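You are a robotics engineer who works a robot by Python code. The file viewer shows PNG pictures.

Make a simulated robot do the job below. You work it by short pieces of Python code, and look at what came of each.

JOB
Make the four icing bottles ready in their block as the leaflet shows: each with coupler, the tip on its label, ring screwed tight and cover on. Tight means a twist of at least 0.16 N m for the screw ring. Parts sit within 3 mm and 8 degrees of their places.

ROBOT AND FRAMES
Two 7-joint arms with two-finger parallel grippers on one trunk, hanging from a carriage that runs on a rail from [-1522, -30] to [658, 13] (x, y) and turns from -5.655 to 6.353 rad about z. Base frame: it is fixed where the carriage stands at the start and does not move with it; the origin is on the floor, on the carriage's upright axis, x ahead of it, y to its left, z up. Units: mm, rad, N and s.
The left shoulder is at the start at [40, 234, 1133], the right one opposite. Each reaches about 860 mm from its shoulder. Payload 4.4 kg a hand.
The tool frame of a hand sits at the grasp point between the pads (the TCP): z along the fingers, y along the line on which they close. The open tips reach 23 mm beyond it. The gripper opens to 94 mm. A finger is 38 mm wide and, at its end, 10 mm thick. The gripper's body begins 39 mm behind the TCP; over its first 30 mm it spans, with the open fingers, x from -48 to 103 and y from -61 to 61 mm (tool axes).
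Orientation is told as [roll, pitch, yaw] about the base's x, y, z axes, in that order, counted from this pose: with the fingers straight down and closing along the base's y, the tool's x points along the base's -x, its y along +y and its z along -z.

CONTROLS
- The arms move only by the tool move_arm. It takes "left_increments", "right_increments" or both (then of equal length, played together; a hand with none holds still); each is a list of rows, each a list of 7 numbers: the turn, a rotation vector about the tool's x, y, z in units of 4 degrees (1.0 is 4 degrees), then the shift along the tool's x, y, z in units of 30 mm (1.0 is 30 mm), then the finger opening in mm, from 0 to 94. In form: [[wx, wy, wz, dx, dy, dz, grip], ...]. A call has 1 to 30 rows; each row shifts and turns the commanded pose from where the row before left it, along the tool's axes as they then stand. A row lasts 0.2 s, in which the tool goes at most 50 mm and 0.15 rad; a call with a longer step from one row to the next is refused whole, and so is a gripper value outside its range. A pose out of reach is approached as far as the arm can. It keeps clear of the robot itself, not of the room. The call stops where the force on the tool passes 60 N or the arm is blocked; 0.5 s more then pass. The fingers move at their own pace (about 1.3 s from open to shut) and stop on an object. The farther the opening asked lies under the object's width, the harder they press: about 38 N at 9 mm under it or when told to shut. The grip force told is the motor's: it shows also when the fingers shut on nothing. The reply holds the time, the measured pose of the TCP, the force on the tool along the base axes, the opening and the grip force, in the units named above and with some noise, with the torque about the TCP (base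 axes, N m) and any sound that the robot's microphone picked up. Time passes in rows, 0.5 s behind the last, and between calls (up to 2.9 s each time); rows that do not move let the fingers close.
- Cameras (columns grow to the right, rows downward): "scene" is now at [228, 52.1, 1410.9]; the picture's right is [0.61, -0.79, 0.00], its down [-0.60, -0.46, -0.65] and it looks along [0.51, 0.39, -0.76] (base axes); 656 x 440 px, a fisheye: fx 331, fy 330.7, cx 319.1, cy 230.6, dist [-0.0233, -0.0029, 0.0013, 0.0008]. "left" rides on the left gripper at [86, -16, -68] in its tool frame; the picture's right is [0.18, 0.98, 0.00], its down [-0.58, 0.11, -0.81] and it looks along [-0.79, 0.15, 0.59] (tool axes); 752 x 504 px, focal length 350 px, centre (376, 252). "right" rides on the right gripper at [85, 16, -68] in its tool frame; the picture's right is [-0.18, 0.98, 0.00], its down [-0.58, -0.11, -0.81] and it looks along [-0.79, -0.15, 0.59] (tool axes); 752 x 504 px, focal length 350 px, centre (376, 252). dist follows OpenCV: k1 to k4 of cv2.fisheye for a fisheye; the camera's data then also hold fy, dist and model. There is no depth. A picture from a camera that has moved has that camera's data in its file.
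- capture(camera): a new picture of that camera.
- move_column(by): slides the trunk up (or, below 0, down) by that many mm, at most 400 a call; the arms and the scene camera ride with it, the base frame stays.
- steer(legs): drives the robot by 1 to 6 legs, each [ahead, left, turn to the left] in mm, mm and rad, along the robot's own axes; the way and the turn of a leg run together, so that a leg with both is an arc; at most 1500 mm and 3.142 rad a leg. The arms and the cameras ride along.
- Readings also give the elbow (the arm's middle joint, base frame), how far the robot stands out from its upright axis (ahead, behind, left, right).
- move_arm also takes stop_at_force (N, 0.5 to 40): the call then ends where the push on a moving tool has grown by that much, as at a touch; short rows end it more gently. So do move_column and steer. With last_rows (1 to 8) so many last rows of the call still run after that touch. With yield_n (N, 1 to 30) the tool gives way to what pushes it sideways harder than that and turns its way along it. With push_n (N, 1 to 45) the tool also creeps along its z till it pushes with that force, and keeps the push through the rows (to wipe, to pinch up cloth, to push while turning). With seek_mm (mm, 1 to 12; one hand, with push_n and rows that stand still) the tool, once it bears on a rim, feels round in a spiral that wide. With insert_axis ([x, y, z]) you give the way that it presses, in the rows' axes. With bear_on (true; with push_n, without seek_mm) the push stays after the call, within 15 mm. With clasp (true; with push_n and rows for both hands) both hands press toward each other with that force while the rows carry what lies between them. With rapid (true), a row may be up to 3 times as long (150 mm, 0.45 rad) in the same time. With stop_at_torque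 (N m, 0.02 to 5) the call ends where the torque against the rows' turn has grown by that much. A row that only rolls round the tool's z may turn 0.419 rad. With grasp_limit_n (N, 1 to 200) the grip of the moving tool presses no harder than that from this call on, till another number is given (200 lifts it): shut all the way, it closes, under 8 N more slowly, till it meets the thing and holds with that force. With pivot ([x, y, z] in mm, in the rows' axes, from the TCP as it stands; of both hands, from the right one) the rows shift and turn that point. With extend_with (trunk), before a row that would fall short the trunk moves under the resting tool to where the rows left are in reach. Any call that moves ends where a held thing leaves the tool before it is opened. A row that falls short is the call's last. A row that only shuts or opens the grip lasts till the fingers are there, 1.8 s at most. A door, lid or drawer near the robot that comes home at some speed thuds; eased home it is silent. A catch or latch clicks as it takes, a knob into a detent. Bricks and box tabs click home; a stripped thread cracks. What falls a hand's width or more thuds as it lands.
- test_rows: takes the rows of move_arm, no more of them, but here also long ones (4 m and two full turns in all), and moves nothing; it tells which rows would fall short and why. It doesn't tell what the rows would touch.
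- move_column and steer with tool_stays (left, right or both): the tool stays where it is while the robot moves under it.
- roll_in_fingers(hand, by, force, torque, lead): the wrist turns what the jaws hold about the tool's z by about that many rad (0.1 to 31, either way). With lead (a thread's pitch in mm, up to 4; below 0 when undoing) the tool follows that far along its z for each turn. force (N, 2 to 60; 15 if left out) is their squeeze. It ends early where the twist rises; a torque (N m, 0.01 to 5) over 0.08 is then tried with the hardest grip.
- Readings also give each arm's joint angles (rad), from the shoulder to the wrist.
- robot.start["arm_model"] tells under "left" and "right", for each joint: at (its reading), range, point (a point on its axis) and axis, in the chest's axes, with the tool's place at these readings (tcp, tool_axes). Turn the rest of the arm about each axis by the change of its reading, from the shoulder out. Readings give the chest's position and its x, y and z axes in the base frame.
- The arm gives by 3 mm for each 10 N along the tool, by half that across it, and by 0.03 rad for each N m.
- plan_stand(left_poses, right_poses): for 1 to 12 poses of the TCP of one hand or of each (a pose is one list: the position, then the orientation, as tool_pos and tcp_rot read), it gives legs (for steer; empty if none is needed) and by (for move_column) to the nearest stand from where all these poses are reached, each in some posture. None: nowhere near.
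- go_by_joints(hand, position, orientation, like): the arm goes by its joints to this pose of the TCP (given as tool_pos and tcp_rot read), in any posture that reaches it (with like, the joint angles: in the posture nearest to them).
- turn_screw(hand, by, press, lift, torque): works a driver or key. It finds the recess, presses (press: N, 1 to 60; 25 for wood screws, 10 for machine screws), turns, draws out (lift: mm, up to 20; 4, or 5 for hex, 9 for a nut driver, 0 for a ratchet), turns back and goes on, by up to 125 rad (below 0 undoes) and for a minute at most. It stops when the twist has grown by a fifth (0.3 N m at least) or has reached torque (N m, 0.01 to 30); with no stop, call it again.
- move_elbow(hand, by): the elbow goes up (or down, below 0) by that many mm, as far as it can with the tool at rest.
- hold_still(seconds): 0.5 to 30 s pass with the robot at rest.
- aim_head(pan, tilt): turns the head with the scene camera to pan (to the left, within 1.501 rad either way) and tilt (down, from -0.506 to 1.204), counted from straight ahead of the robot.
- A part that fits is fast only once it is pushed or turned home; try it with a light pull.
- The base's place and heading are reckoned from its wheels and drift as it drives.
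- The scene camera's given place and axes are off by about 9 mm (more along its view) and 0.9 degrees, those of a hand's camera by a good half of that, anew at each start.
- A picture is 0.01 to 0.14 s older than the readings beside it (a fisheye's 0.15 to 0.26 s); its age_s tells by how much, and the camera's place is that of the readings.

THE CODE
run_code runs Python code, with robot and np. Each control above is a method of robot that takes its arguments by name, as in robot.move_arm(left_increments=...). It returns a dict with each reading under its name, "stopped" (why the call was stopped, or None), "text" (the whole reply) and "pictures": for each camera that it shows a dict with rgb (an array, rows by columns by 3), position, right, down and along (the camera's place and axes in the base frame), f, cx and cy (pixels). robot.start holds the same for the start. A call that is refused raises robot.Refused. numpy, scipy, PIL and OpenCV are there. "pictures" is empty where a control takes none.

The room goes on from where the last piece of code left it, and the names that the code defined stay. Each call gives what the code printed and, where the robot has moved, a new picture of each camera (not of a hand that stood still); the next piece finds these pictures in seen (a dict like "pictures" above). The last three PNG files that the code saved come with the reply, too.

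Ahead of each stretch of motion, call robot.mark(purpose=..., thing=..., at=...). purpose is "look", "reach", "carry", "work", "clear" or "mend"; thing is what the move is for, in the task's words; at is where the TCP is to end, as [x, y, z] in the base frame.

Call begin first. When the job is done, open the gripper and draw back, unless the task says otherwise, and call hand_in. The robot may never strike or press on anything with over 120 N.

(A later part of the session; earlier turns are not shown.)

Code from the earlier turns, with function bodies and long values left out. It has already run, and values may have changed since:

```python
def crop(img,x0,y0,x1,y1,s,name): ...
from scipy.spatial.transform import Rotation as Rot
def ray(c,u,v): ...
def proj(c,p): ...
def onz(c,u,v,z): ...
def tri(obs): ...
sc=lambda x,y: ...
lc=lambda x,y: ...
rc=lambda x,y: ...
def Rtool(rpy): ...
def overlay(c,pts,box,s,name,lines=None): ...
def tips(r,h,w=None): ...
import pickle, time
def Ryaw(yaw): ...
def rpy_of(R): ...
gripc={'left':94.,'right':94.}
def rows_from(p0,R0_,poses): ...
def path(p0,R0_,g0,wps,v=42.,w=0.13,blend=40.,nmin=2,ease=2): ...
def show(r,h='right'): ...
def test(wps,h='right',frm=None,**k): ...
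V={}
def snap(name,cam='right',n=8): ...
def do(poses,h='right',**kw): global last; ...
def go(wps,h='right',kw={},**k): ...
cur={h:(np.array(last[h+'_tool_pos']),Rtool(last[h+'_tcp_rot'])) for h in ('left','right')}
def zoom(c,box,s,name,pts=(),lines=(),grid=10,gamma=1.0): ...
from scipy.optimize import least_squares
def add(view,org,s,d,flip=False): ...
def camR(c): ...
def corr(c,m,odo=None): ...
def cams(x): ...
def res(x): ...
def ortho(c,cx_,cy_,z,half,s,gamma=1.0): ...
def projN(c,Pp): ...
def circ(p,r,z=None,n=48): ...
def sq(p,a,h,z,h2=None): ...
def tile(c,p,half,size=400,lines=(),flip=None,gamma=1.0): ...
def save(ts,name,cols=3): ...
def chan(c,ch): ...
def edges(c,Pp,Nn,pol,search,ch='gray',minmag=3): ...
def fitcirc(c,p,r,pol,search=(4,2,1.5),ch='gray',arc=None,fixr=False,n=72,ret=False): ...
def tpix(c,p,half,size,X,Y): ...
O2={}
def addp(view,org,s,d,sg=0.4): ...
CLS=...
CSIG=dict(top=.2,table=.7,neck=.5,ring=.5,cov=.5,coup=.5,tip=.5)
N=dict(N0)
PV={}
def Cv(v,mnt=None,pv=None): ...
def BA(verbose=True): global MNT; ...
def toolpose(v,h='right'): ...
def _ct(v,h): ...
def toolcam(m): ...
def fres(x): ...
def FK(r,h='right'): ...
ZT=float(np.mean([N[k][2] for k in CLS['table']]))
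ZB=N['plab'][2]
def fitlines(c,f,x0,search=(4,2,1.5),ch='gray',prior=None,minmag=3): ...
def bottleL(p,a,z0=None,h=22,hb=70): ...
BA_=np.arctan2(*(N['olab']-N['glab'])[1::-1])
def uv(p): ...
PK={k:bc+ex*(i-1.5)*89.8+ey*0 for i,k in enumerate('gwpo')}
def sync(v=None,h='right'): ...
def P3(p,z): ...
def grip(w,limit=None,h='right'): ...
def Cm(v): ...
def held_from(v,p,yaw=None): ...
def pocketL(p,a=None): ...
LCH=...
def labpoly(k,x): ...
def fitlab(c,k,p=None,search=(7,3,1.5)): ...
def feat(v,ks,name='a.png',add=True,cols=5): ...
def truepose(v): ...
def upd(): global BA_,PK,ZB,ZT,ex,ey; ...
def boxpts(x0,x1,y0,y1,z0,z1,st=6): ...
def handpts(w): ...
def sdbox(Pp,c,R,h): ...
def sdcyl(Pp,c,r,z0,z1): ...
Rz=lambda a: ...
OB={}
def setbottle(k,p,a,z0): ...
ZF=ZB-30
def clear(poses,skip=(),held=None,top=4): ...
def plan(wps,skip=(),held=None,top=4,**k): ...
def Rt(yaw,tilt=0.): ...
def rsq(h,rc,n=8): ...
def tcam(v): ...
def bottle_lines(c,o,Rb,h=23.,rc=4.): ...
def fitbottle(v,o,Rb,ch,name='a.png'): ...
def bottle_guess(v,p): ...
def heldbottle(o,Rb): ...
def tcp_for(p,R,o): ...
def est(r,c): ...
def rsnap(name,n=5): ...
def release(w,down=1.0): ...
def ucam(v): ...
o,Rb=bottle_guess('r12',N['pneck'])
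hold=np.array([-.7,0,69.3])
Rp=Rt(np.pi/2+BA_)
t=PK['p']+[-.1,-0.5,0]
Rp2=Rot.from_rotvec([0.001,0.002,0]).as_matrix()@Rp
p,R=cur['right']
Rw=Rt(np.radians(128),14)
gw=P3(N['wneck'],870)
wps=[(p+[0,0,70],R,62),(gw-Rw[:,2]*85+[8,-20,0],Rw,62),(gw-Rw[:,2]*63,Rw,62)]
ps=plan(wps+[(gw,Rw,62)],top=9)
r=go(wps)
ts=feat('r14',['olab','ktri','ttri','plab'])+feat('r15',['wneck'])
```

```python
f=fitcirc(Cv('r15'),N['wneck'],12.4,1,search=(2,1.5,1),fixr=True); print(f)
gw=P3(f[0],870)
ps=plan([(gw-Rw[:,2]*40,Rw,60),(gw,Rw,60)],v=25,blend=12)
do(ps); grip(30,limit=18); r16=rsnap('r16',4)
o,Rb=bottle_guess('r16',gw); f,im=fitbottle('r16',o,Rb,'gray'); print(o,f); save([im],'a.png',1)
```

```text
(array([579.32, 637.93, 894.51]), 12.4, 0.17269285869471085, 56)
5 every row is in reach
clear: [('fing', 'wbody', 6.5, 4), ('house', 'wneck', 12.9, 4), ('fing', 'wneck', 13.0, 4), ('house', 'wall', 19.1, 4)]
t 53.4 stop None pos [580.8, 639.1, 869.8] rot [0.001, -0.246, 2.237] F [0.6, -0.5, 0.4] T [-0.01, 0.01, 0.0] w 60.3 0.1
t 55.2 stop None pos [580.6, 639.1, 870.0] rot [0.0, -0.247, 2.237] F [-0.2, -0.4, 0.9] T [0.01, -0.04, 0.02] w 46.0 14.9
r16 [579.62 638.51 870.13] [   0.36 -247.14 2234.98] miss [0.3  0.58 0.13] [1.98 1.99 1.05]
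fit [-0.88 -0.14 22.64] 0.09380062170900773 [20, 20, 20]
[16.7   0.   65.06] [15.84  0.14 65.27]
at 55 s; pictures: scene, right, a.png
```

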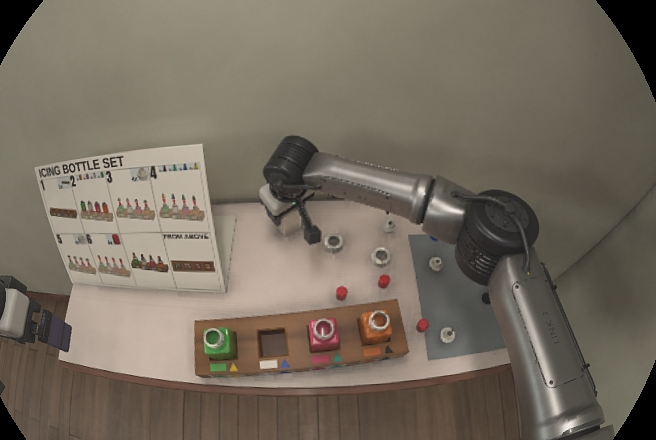

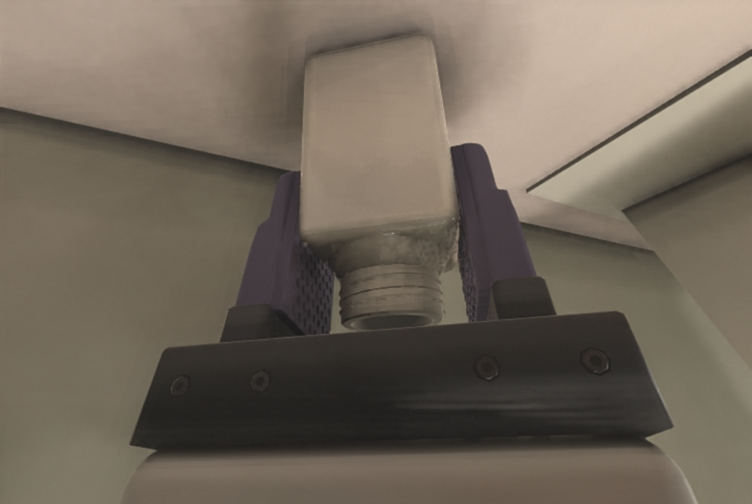

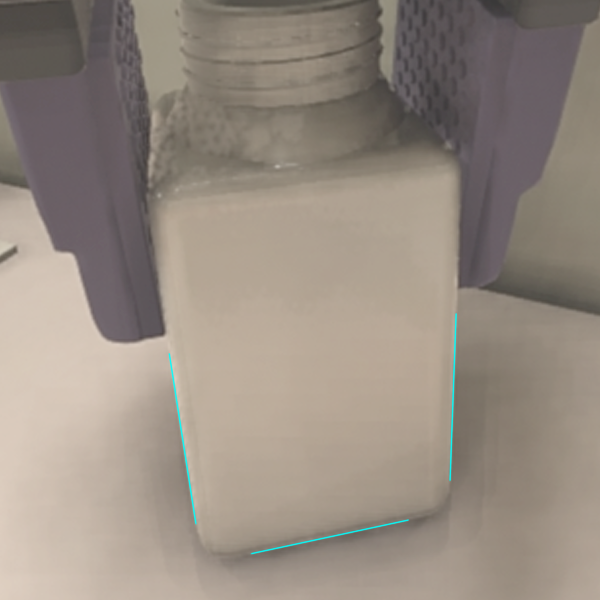

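```python
hold=o-1.0*Rb[:,0]; tl=np.degrees(np.arcsin(abs(Rb[0,2]))); print(tl); Rp=Rt(np.pi/2+BA_,tl); p,R=cur['right']
wps=[(P3(p+[4,-14,0],935),R,30),(tcp_for(P3(PK['w']+[0,30,0],ZB+32),Rp,hold),Rp,30),(tcp_for(P3(PK['w'],ZB+10),Rp,hold),Rp,30)]
ps=plan(wps,skip=('wbody','wneck',('held','table')),held=heldbottle(hold,Rb),blend=40,v=40,top=6)
robot.mark(purpose='carry',thing='white icing bottle',at=[564,368,881])
do(ps); r17=rsnap('r17')
ts=feat('r17',['plab','ttri']); save(ts,'a.png',2)
zoom(Cv('r17'),(150,0,650,200),3,'b.png',lines=pocketL(PK['w'])[:2]+[circ(P3(PK[k],ZF+91.4),12.4) for k in 'gp'],gamma=.7);
```

```text
14.159881137130736
11 every row is in reach
clear: [('held', 'block', 10.4, 10), ('house', 'wall', 19.5, 0), ('box', 'wall', 22.7, 0), ('fing', 'wall', 34.1, 0), ('fing', 'pbody', 34.9, 10), ('held', 'pbody', 35.2, 8)]
t 57.8 stop None pos [563.9, 367.4, 919.3] rot [-0.001, -0.242, 1.687] F [-0.4, 0.5, -1.9] T [0.01, -0.02, 0.02] w 46.0 15.3
r17 [562.88 366.95 919.91] [  -0.53 -241.75 1687.07] miss [-1.   -0.57 -1.19] [-5.29 -1.14 -1.34]
r17 plab [-0.37  0.02  0.  ] (np.float64(-0.009), 0.1, [20, 20, 20, 20]) ok
r17 ttri [-0.49  0.1  -0.01] (np.float64(0.005), 0.09, [20, 20, 20]) ok
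at 58 s; pictures: scene, right, a.png, b.png
```

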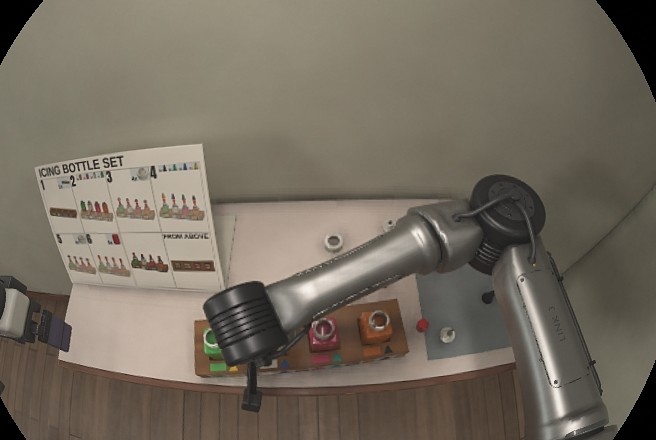

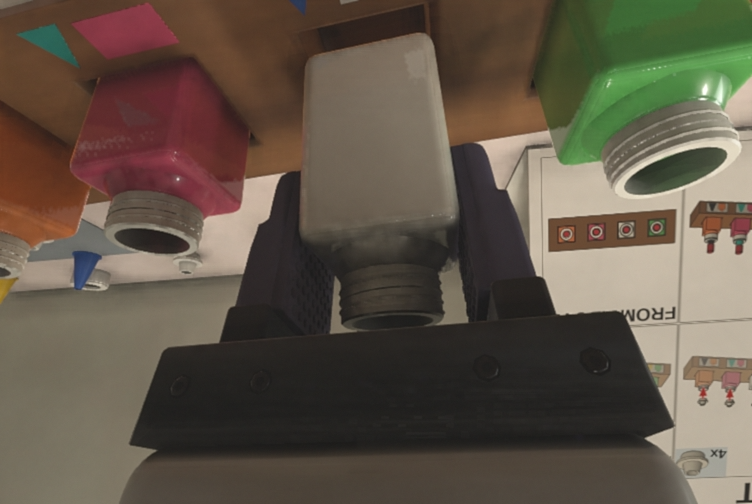

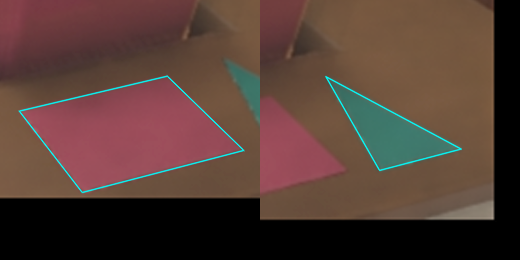

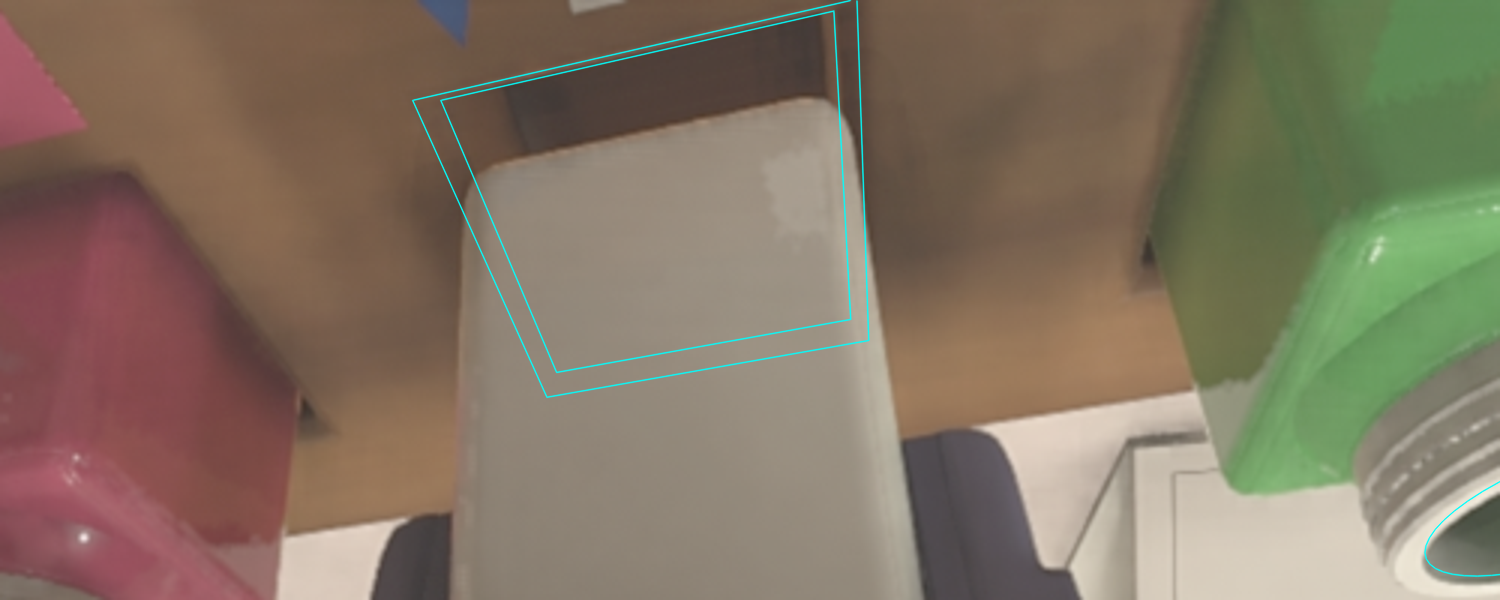

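```python
t=PK['w']+[-.3,0,0]; print('foot',cur['right'][0]+cur['right'][1]@hold)
Rp2=Rot.from_rotvec([0.000,0.002,0]).as_matrix()@Rp
r=go([(tcp_for(P3(t,ZB+3),Rp2,hold),Rp2,30),(tcp_for(P3(t,ZF-2.5),Rp2,hold),Rp2,30)],v=5,blend=0,ease=0,kw=dict(stop_at_force=6))
r18=rsnap('r18',3); print('foot',cur['right'][0]+cur['right'][1]@hold)
setbottle('w',PK['w'],BA_,ZF)
for k in 'gwpo': N[k+'N']=P3(PK[k],ZF+91.4)
CLS['N']=[k+'N' for k in 'gwpo']; CSIG['N']=.15
def feat(v,ks,add=True):
    c=Cv(v); ts=[]
    for k in ks:
        if k in LCH:
            p,s,e,n=fitlab(c,k); ok=min(n)>=8 and e<.2; L=[np.r_[labpoly(k,[p[0],p[1],s]),labpoly(k,[p[0],p[1],s])[:1]]]; sg=.15; info=(round(float(s),3),round(e,2),n)
        else:
            r0=10.2 if k[:3]=='cov' else 12.4 if ('neck' in k or k[1]=='N') else 12 if 'ring' in k else 5.2
            if k[:3]=='cov': f=fitcirc(c,N[k],r0,-1,ch='red',arc=(100,260),search=(5,3,2),fixr=True); sg=.5
            else:
                f=fitcirc(c,N[k],r0,1,search=(5,2.5,1.5),fixr=True); sg=.15
                if f is not None: f=fitcirc(c,f[0],r0,1,search=(1.5,1))
            if f is None: print(k,'none'); continue
            p=f[0]; ok=f[2]<.15 and f[3]>50 and abs(f[1]-r0)<.6; L=[circ(p,f[1])]; info=(round(float(f[1]),2),round(f[2],2),f[3])
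        print(v,k,p-N[k],info,'ok' if ok else 'BAD'); ts.append(tile(c,N[k],22,260,L,gamma=.8))
        if ok and add: O2[v,k]=(*proj(c,p),sg)
    return ts
ts=feat('r13',['oN'])+feat('r14',['oN'])+feat('r17',['gN','pN'])+feat('r18',['plab','wlab','btri','ttri']); save(ts,'a.png',4)
BA(False); upd(); print([N[k+'N'] for k in 'gpo'],PK,[N[k] for k in CLS['coup']],ZT)
ts=[tile(Cv(v),N[k]-[0,0,9],20,450,gamma=.8) for v,k in(('r12','coupC'),('r9','coupC'),('r10','coupC'),('r11','coupA'),('r3','coupA'),('r1','coupB'))]; save(ts,'b.png')
```

```text
foot [562.87 367.32 852.74]
t 60.4 stop stopped in row 9 (right hand): the force on the tool changed by as much as was asked; the commanded pose now lies on the row's line, as far along as the tool got pos [564.4, 369.2, 881.8] rot [-0.001, -0.249, 1.686] F [-0.4, -1.9, -2.2] T [-0.09, -0.02, -0.03] w 46.0 14.8
r18 [564.11 367.97 881.49] [  -1.06 -245.73 1686.02] miss [-0.29 -1.23 -0.31] [-3.24 -0.44  0.01]
foot [564.11 368.61 814.33]
r13 oN [0.27 1.13 0.  ] (12.42, 0.09, 72) ok
r14 oN [0.64 1.8  0.  ] (12.45, 0.12, 72) ok
r17 gN [-1.06  2.01  0.  ] (12.45, 0.11, 72) ok
r17 pN [0.16 0.9  0.  ] (12.33, 0.1, 72) ok
r18 plab [-0.59 -0.44  0.  ] (-0.01, 0.1, [20, 20, 20, 20]) ok
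r18 wlab [-0.2  -0.2  -0.04] (-0.015, 0.07, [20, 20, 20, 20]) ok
r18 btri [-0.33 -0.38  0.02] (0.006, 0.09, [20, 20, 20]) ok
r18 ttri [-0.79 -0.42 -0.01] (0.011, 0.05, [4, 14, 20]) BAD
[array([474.19, 359.07, 905.74]), array([652.77, 378.53, 905.74]), array([742.04, 389.79, 905.74])] {'g': array([474.51, 357.71, 844.04]), 'w': array([563.8 , 368.21, 844.04]), 'p': array([652.99, 378.66, 844.04]), 'o': array([742.35, 389.15, 844.04])} [array([802.38, 628.97, 823.01]), array([893.43, 377.38, 823.38]), array([893.97, 532.52, 823.66]), array([1081.33,  328.02,  823.29])] 803.0380020624226
at 60 s; pictures: scene, right, a.png, b.png
```

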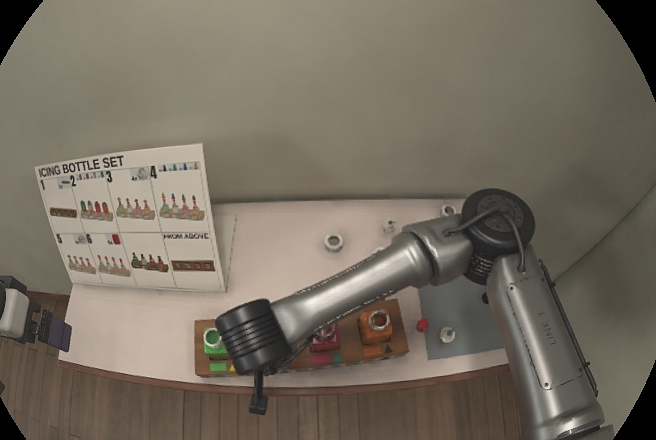

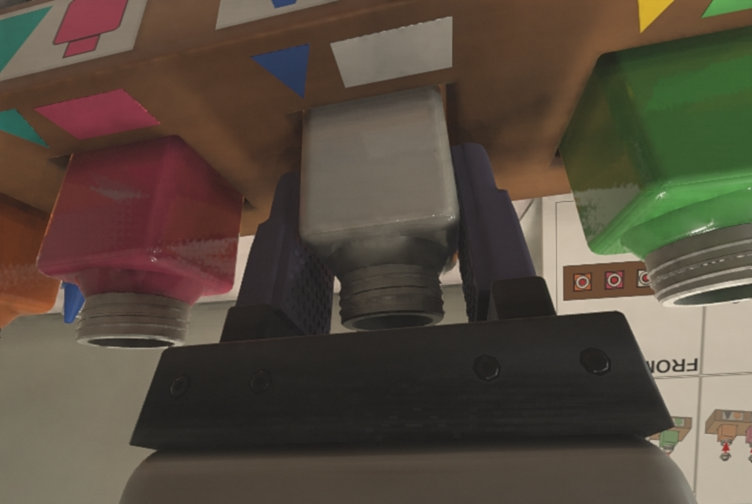

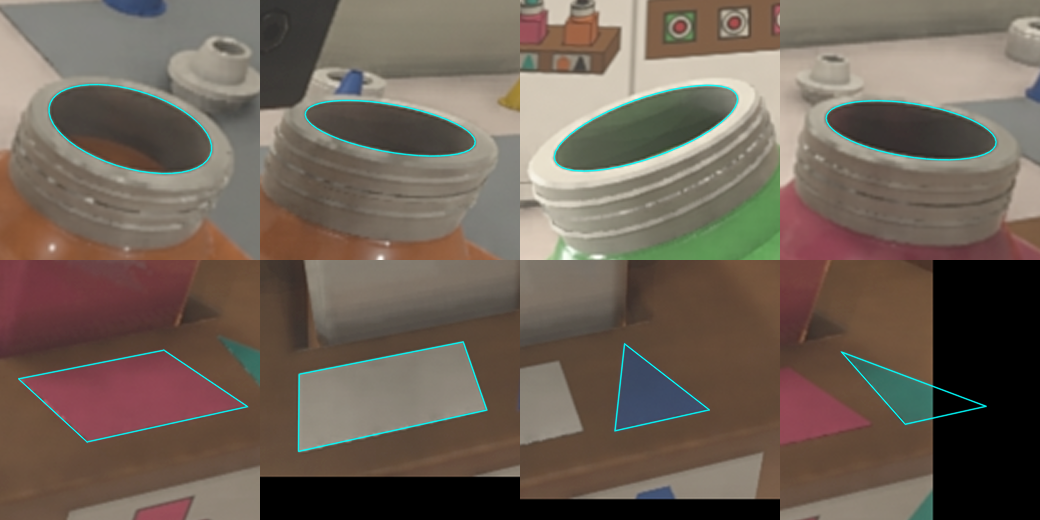

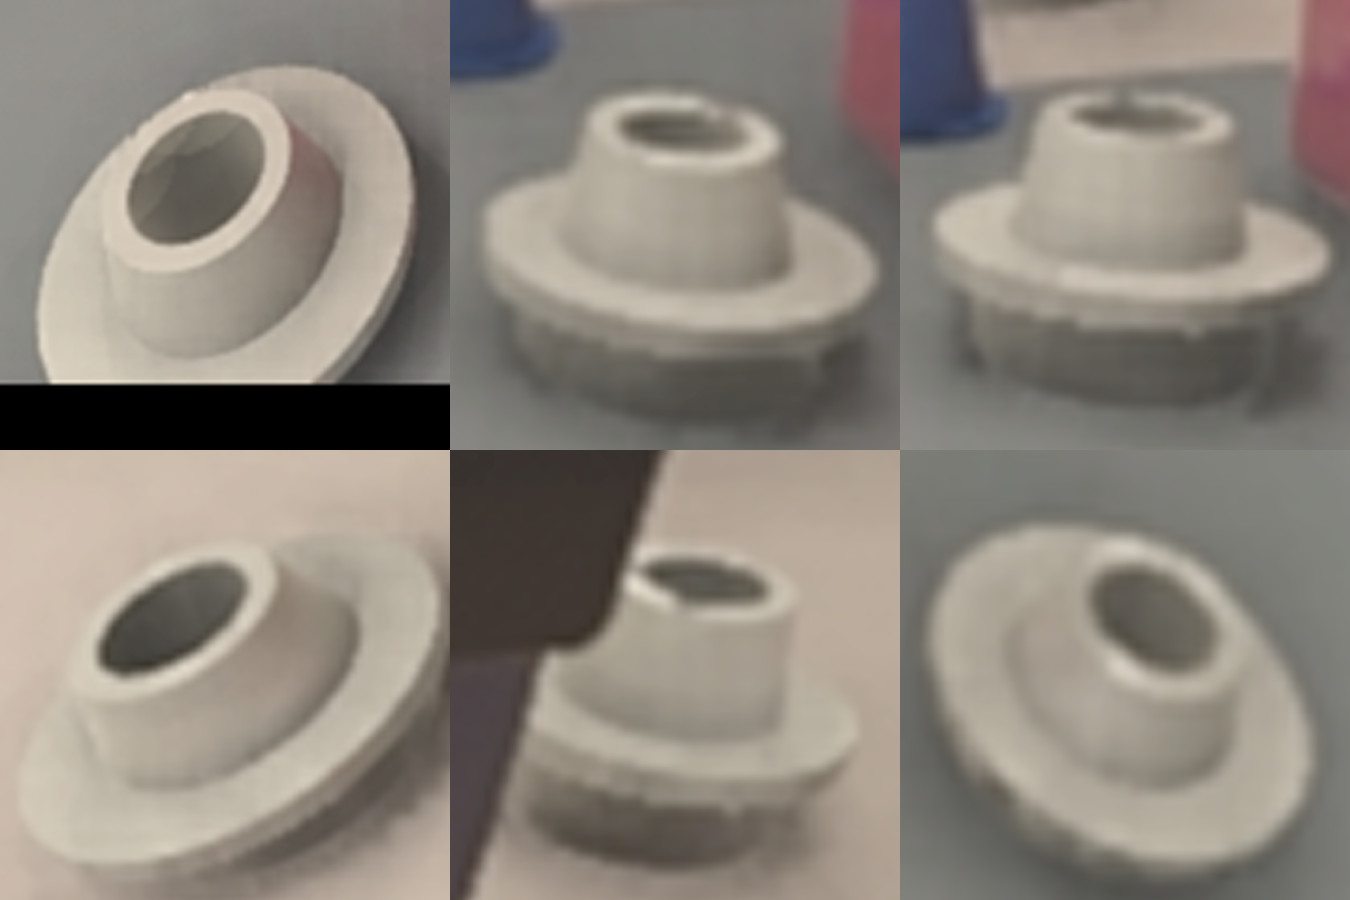

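```python
def revL(p,prof,z0): return [circ(p,r,z0+h) for r,h in prof]
COUP=[(11.7,0),(14.8,8.3),(14.8,10.3),(9.2,10.3),(7.4,20.3),(5.4,20.3)]
ts=[tile(Cv(v),N[k]-[0,0,9],20,450,revL(N[k],COUP,N[k][2]-20.3),gamma=.8) for v,k in(('r12','coupC'),('r9','coupC'),('r10','coupC'),('r11','coupA'),('r3','coupA'),('r1','coupB'))]; save(ts,'a.png')
TIP=[(13.8,0),(13.8,1),(12,1),(3,40)]
ts=[tile(Cv(v),N[k]-[0,0,20],30,450,revL(N[k],TIP,ZT),gamma=.8) for v,k in(('r3','btip'),('r2','btip'),('r10','btip'),('r12','ttip'),('r1','ktip'),('r13','ytip'))]; save(ts,'b.png')
RING=[(19.3,0),(19.3,14.5),(12,15.8)]
ts=[tile(Cv(v),N[k]-[0,0,8],27,450,revL(N[k],RING,ZT),gamma=.8) for v,k in(('r3','ring2'),('r2','ring2'),('r11','ring4'))]
ts+=[tile(Cv(v),N[k]-[0,0,8],22,450,revL(N[k],[(10.2,0),(10.2,20)],ZT),gamma=.8) for v,k in(('r3','cov1'),('r3','cov2'),('r10','cov3'))]; save(ts,'c.png')
print({k:N[k] for cl in('tip','ring','cov') for k in CLS[cl]})
```

```text
{'ktip': array([1002.12,  447.74,  843.03]), 'btip': array([907.99, 605.93, 843.06]), 'ytip': array([1065.8 ,  655.5 ,  842.98]), 'ttip': array([1117.83,  635.59,  842.87]), 'ring1': array([678.17, 587.69, 819.02]), 'ring2': array([775.44, 552.74, 818.78]), 'ring3': array([1083.03,  392.54,  818.97]), 'ring4': array([952.36, 664.26, 818.71]), 'cov1': array([689.67, 473.3 , 822.97]), 'cov2': array([775.55, 496.59, 823.15]), 'cov3': array([842.34, 401.58, 822.97]), 'cov4': array([1102.74,  484.18,  823.27])}
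at 60 s; pictures: a.png, b.png, c.png
```

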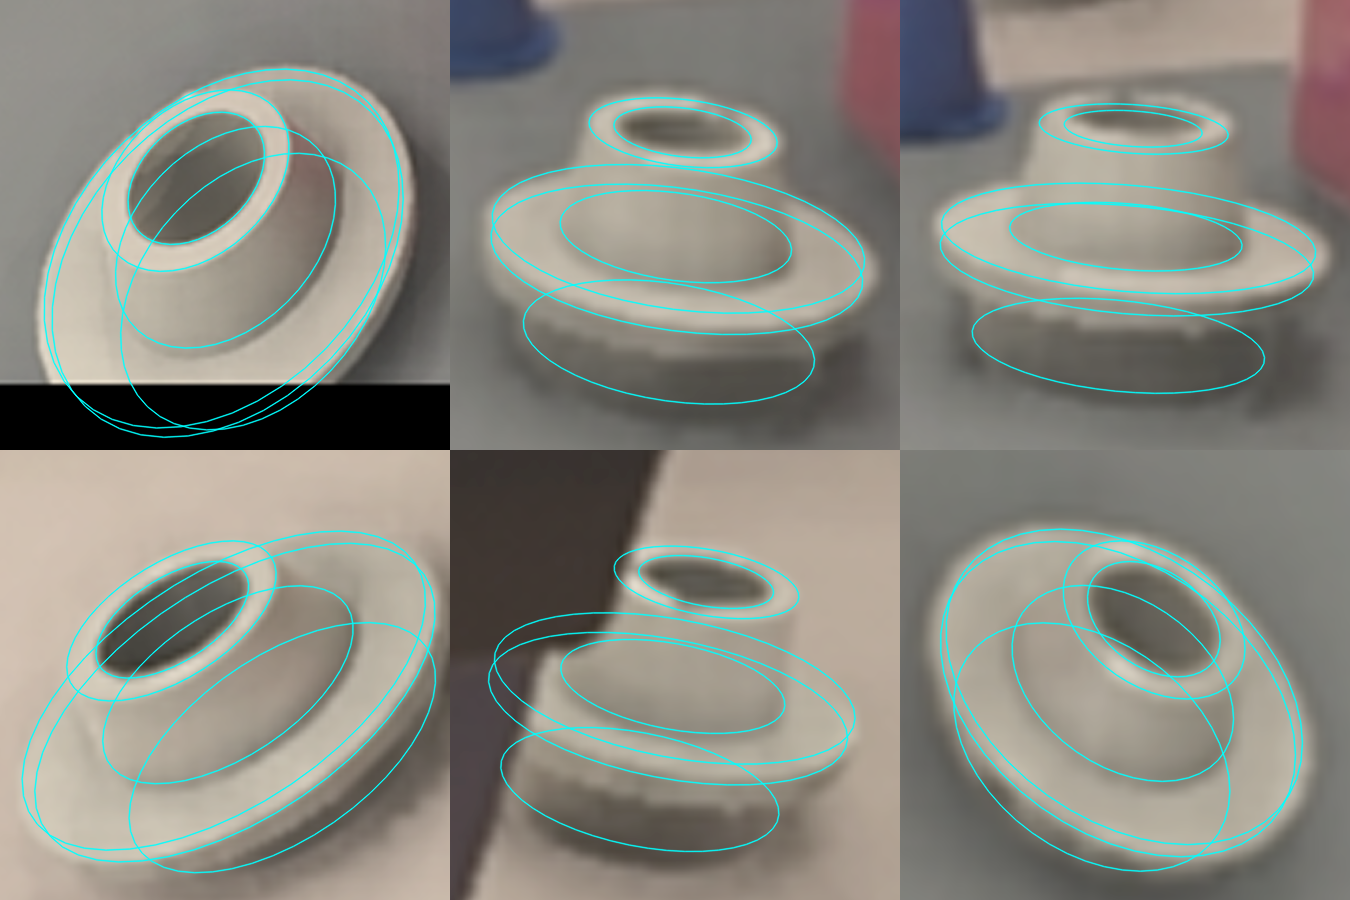

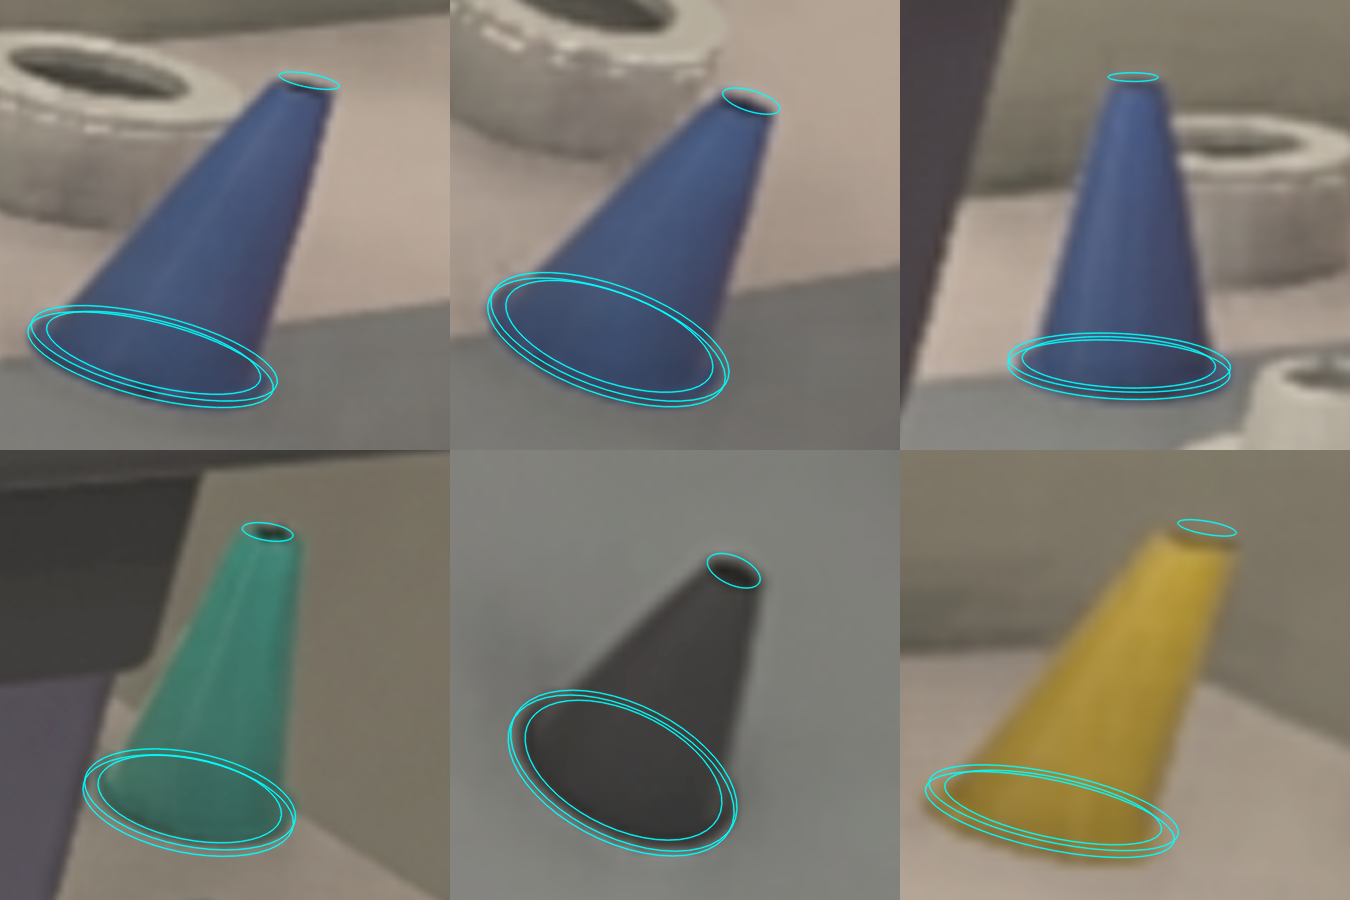

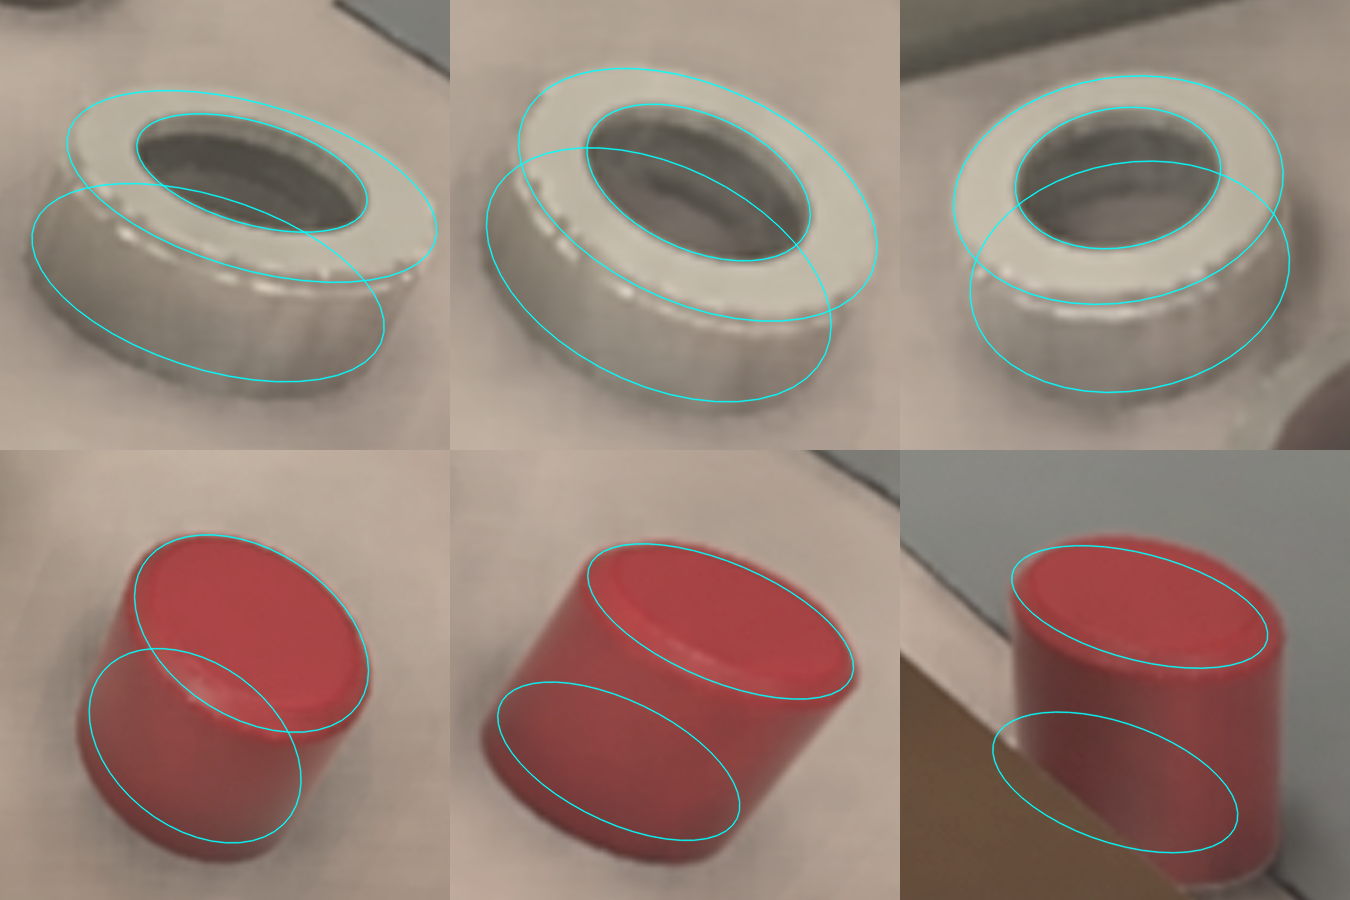

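```python
k='cov3'; COV=[(10.6,0),(10.6,21.5)]
ts=[tile(Cv(v),N[k]-[0,0,8],26,400,revL(N[k],COV,801.8),gamma=.8) for v in('r0','r1','r9','r10','r13','s2')]; save(ts,'a.png')
```

```text
at 60 s; pictures: a.png
```

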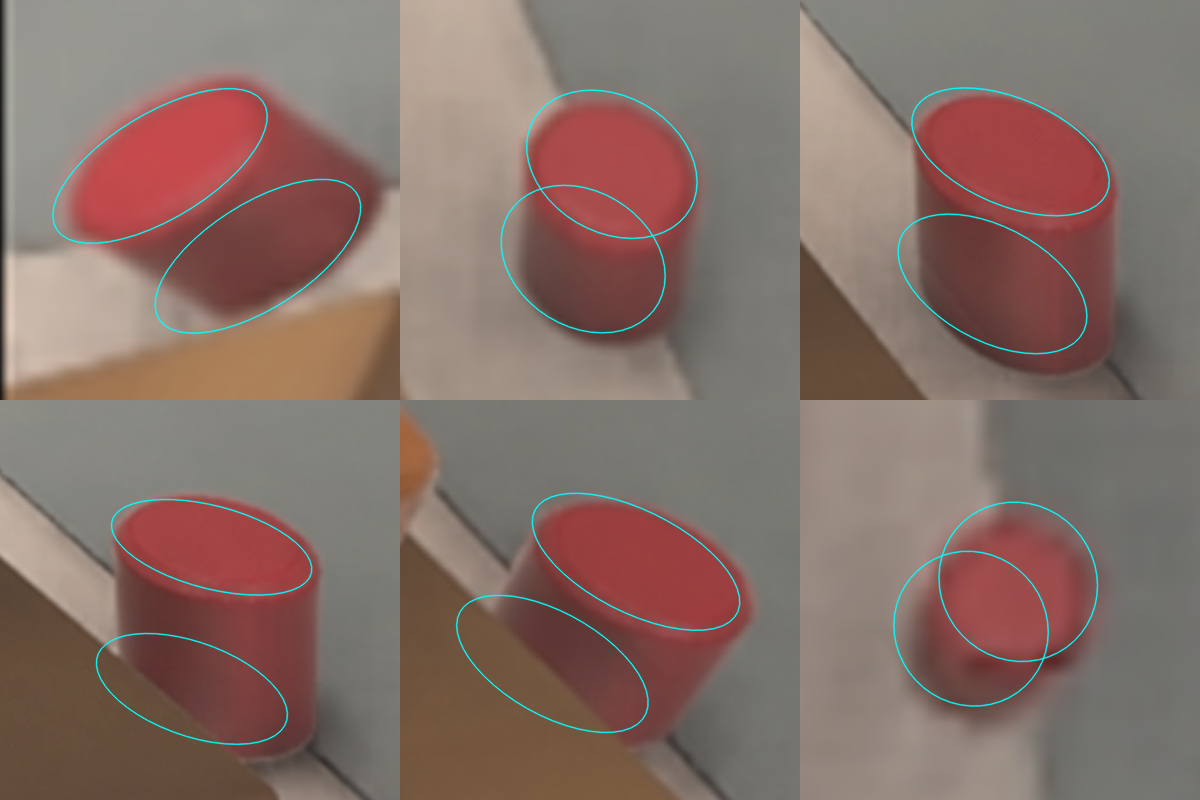

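```python
O2.pop(('r13','cov3'),None)
CLS['table']=['bc3b','tcorner','leaf']; CLS['mat']=['matFL','matBL']; CSIG['mat']=.3
for cl in('ring','cov','coup','tip','neck'): CSIG[cl]=2.
O2['r12','matBL']=(637.5,153.5,.5); O2['r11','matBL']=(586,78,.5); O2['r2','matBL']=(161,221,.5); O2['r3','matBL']=(137,287,.5); O2['r13','matBL']=(221,293.5,.5)
BA(); upd(); print({k:N[k] for cl in('coup','ring','cov','neck','table','mat','N') for k in CLS[cl]})
```

```text
mount 0 [  0.71   1.05 -11.3 ] [-0.59 -0.41 -0.68] sd [1.34 1.5  1.32] [0.14 0.14 0.13]
mount 1 [-2.55 10.01 17.72] [-0.27  0.13  0.84] sd [2.18 2.03 1.79] [0.21 0.22 0.2 ]
mount 2 [-2.45 -3.48 -3.35] [-0.44 -0.57  0.48] sd [0.13 0.69 0.54] [0.09 0.08 0.06]
l0 [-0.02  0.08  0.14] [-0.03  0.01  0.09] med 0.64 [('bc2', 1.2), ('cov2', 1.2)]
r0 [ 0.02  0.06 -0.18] [ 0.02 -0.01  0.04] med 0.46 [('ring3', 1.4)]
r1 [-0.08 -0.03 -0.58] [-0.07 -0.06  0.02] med 0.17 []
r10 [ 0.38 -0.25 -0.09] [ 0.01  0.04 -0.03] med 0.03 []
r11 [ 0.15 -0.39  0.46] [-0.02  0.04  0.03] med 0.03 []
r12 [0.69 0.2  0.37] [ 0.02  0.01 -0.02] med 0.24 []
r13 [-0.15  0.01  0.15] [-0.08  0.05  0.03] med 0.04 []
r14 [-0.    0.04  0.  ] [ 0.01 -0.03 -0.01] med 0.03 []
r17 [-0.02  0.14 -0.23] [-0.   -0.05  0.02] med 0.02 []
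r18 [-0.11  0.21 -0.11] [-0.01  0.03 -0.05] med 0.05 []
r2 [ 0.37  0.07 -0.27] [ 0.05 -0.03 -0.01] med 0.05 []
r3 [-0.41  0.65  0.17] [-0.02 -0.01 -0.03] med 0.11 []
r5 [-0.2  -0.44 -0.94] [ 0.01 -0.01  0.  ] med 0.04 []
r6 [ 0.01 -0.45  0.57] [ 0.03 -0.06  0.06] med 0.03 []
r7 [-0.33 -0.33 -0.65] [-0.01 -0.03  0.01] med 0.18 []
r9 [ 0.31 -0.04  0.15] [0.   0.05 0.01] med 0.01 []
s0 [-0.  -0.2 -0.5] [ 0.02 -0.07 -0.21] med 0.40 [('oneck', 1.4)]
s1 [0.88 0.24 0.07] [-0.04  0.29  0.35] med 0.35 []
s2 [-0.85  0.01  0.24] [-0.03 -0.25 -0.2 ] med 0.25 []
{'coupA': array([802.76, 629.16, 822.92]), 'coupB': array([893.5 , 377.14, 823.75]), 'coupC': array([893.78, 531.51, 824.59]), 'coupD': array([1081.96,  327.97,  822.85]), 'ring1': array([678.38, 587.77, 818.99]), 'ring2': array([775.71, 552.78, 818.75]), 'ring3': array([1082.39,  391.93,  819.95]), 'ring4': array([952.93, 664.27, 818.74]), 'cov1': array([689.93, 473.39, 822.7 ]), 'cov2': array([775.72, 496.54, 823.24]), 'cov3': array([842.99, 402.08, 821.99]), 'cov4': array([1102.49,  483.79,  824.08]), 'gneck': array([629.58, 504.71, 893.98]), 'oneck': array([516.5 , 536.27, 894.49]), 'wneck': array([579.47, 638.19, 894.69]), 'pneck': array([953.33, 549.28, 894.73]), 'bc3b': array([802.42, 344.8 , 802.34]), 'tcorner': array([1129.44,  715.13,  802.17]), 'leaf': array([459.43, 478.2 , 802.01]), 'matFL': array([851.04, 332.19, 801.79]), 'matBL': array([845.43, 610.58, 801.76]), 'gN': array([474.25, 359.05, 905.68]), 'wN': array([563.79, 368.24, 904.97]), 'pN': array([652.93, 378.59, 905.68]), 'oN': array([742.3 , 389.92, 905.68])}
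at 60 s; pictures: none, as the robot has not moved
```

```python
ZT=802.; ZF=813.2
for k in 'gwpo': setbottle(k,PK[k],BA_,ZF+1.5)
for cl,r_ in(('ring',20),('cov',10.8),('coup',15.5),('tip',14)):
    for k in CLS[cl]: OB[k]=('c',N[k].copy(),r_,ZT,N[k][2])
p,R=cur['right']; R90=Rt(np.pi/2+BA_); ga=N['coupA']+[0,0,14.2]
wps=[(p+[0,-3,72],R,62),(np.array([610,425,955.]),Rt(np.pi/2+BA_,7),62),(ga+[-15,-15,70],R90,36),(ga+[0,0,45],R90,36)]
gripc['right']=62; ps=plan(wps,top=7); gripc['right']=30
robot.mark(purpose='clear',thing='white icing bottle',at=[564,365,953])
release(62)
robot.mark(purpose='reach',thing='coupler',at=[803,629,837])
r=go(wps); print(r['right_joint angles']); r19=rsnap('r19')
save(feat('r19',['coupA','ring4']),'a.png',2)
```

```text
13 every row is in reach
clear: [('fing', 'wbody', 7.8, 0), ('fing', 'wneck', 11.6, 2), ('fing', 'block', 15.4, 0), ('house', 'wneck', 16.0, 0), ('fing', 'pbody', 19.6, 0), ('fing', 'gbody', 20.1, 0), ('fing', 'pneck', 22.5, 3)]
t 61.5 stop None pos [563.9, 369.8, 880.6] rot [-0.001, -0.249, 1.686] F [-0.1, 0.1, -0.3] T [0.02, -0.01, -0.04] w 62.0 0.1
t 64.4 stop None pos [802.7, 632.1, 881.8] rot [0.004, -0.001, 1.697] F [0.5, -0.5, 0.5] T [0.01, -0.01, 0.02] w 35.9 0.0
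[1.422, 0.569, -1.588, 1.395, -1.676, 1.45, -2.367]
r19 [803.14 631.75 881.93] [   3.9    -0.89 1696.25] miss [ 0.38  2.59 -0.19] [0.42 3.98 8.64]
r19 coupA [ 0.71 -1.65  0.  ] (5.3, 0.01, 72) ok
r19 ring4 [-0.48 -1.5   0.  ] (12.1, 0.07, 70) ok
at 64 s; pictures: scene, right, a.png
```

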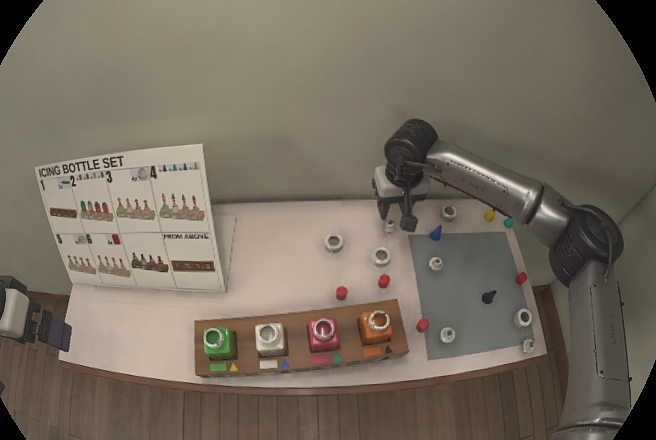

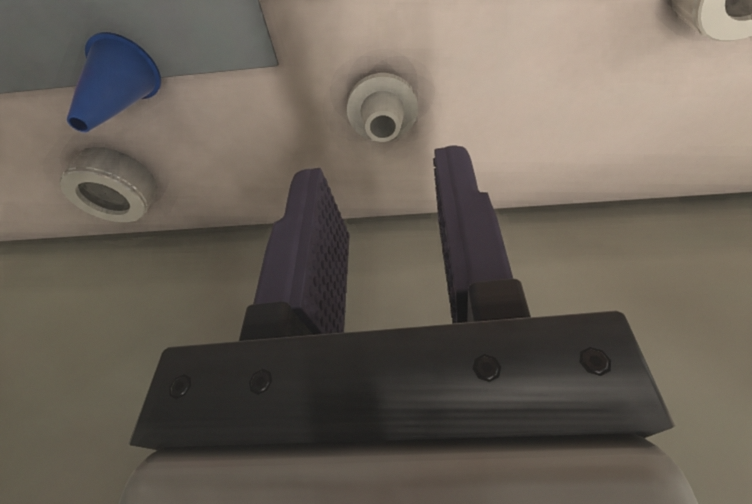

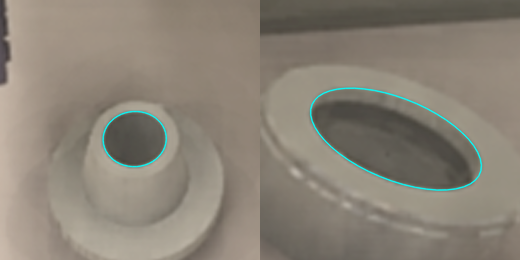

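```python
O2['r19','matBL']=(277,66,.6)
def localize(v):
    """pose error of one view against the known landmarks"""
    ks=[k for vv,k in O2 if vv==v]; A=np.array([O2[v,k] for k in ks]); X=np.array([N[k] for k in ks])
    dist=np.linalg.norm(X-V[v]['position'],axis=1); sg=np.hypot(A[:,2],.25*350/dist)[:,None]
    so=least_squares(lambda x:np.r_[((projN(Cv(v,pv=x),X)-A[:,:2])/sg).ravel(),x[:3]/.8,x[3:]/.0015],np.zeros(6)); PV[v]=so.x; return truepose(v)
t0=time.time(); BA(False); upd(); print(time.time()-t0)
cur['right']=truepose('r19'); print(cur['right'][0],N['coupA'])
ga=N['coupA']+[0,0,14.4]
ps=plan([(ga+[0,0,22],R90,32),(ga,R90,32)],v=18,blend=8)
do(ps); r20=rsnap('r20',4)
COUP=[(12,0),(15.4,8.5),(15.4,11),(9.5,11),(7.4,21),(5.4,21)]
q,Q=cur['right']
def fingL(q,Q,w): return [np.array([q+Q@[x,s*w/2,23] for x in(-18,18)]) for s in(-1,1)]
save([tile(Cv('r20'),N['coupA']-[0,0,5],30,700,revL(N['coupA'],COUP,N['coupA'][2]-21)+fingL(q,Q,32),gamma=.7)],'a.png',1)
```

```text
9.605284929275513
[802.61 632.28 882.81] [802.92 628.86 822.72]
5 every row is in reach
clear: [('fing', 'coupA', 0.5, 3), ('fing', 'table', 11.7, 4), ('box', 'wall', 20.0, 0), ('wrist', 'wall', 26.1, 0)]
t 65.8 stop None pos [802.2, 627.4, 837.6] rot [-0.006, -0.005, 1.688] F [-0.1, 0.9, 0.3] T [-0.02, 0.01, 0.05] w 31.9 0.1
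r20 [801.79 626.75 837.59] [  -6.68   -2.51 1686.67] miss [-1.13 -2.11  0.47] [ 3.27 -6.34 -0.96]
at 66 s; pictures: scene, right, a.png
```

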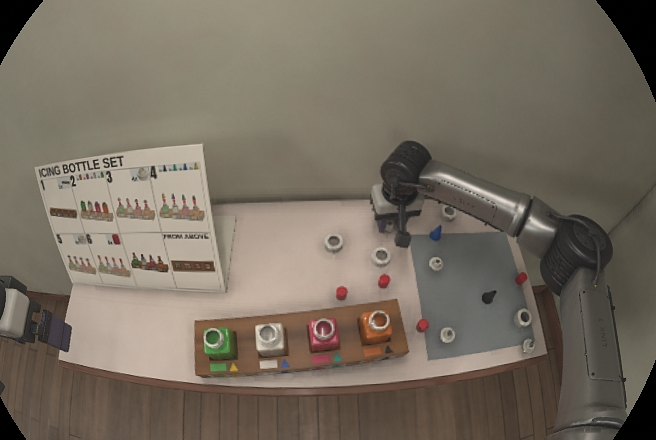

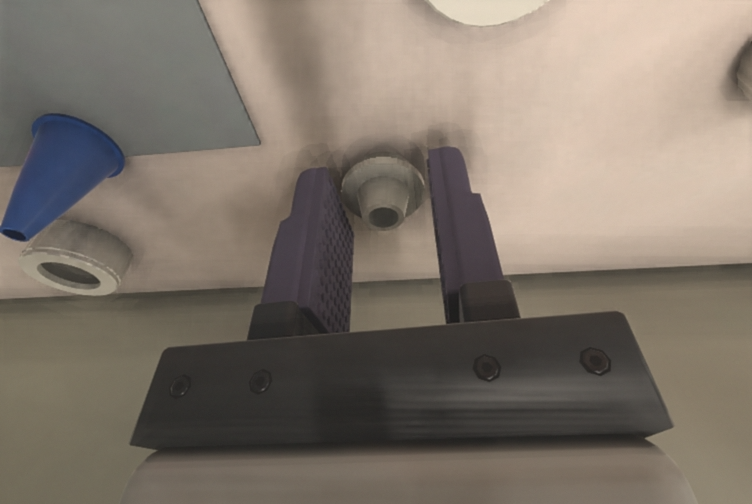

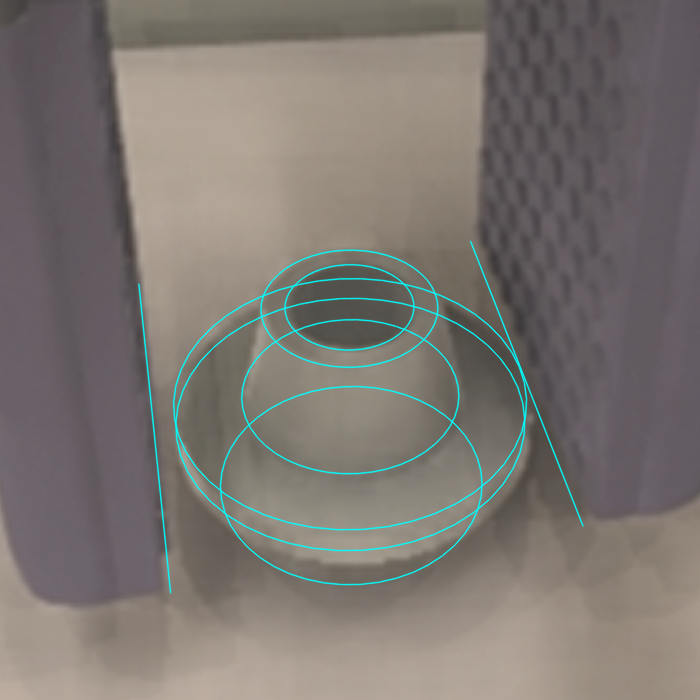

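```python
grip(5,limit=15); r21=rsnap('r21',5)
def inhand_coup(v,ztop):
    c=ucam(v); f=fitcirc(c,[0,0,ztop],5.35,1,search=(8,4,2),fixr=True); f=fitcirc(c,f[0],5.35,1,search=(1.5,1)); print('top',f)
    f2=fitcirc(c,P3(f[0],ztop-12.5),15.4,-1,search=(3,1.5,1),arc=(-35,35),fixr=True); print('flange',f2)
    return f[0],f2[0],tile(c,f[0]-[0,0,8],26,600,[circ(f[0],f[1]),circ(f2[0],15.4)[np.r_[42:48,0:7]]],gamma=.7)
ztop=N['coupA'][2]-cur['right'][0][2]; a,b,im=inhand_coup('r21',ztop); a0,b0,im0=inhand_coup('r20',ztop); save([im0,im],'a.png',2)
```

```text
t 67.2 stop None pos [802.0, 627.6, 837.7] rot [-0.006, -0.005, 1.688] F [-0.7, -0.2, -0.5] T [0.0, -0.03, 0.04] w 17.0 12.4
r21 [801.66 626.93 837.69] [  -6.65   -2.91 1686.65] miss [-0.13  0.19  0.1 ] [ 0.39  0.08 -0.03]
top (array([ -1.3 ,  -1.15, -14.97]), np.float64(5.633323763185456), 0.21299685981493022, 31)
flange (array([ -0.37,   0.5 , -27.47]), 15.4, 0.13293721771981903, 63)
top (array([ -2.07,   1.58, -14.97]), np.float64(5.384950542664829), 0.08608904853989541, 72)
flange (array([ -0.68,   1.36, -27.47]), 15.4, 0.11836791086417484, 68)
at 67 s; pictures: scene, right, a.png
```

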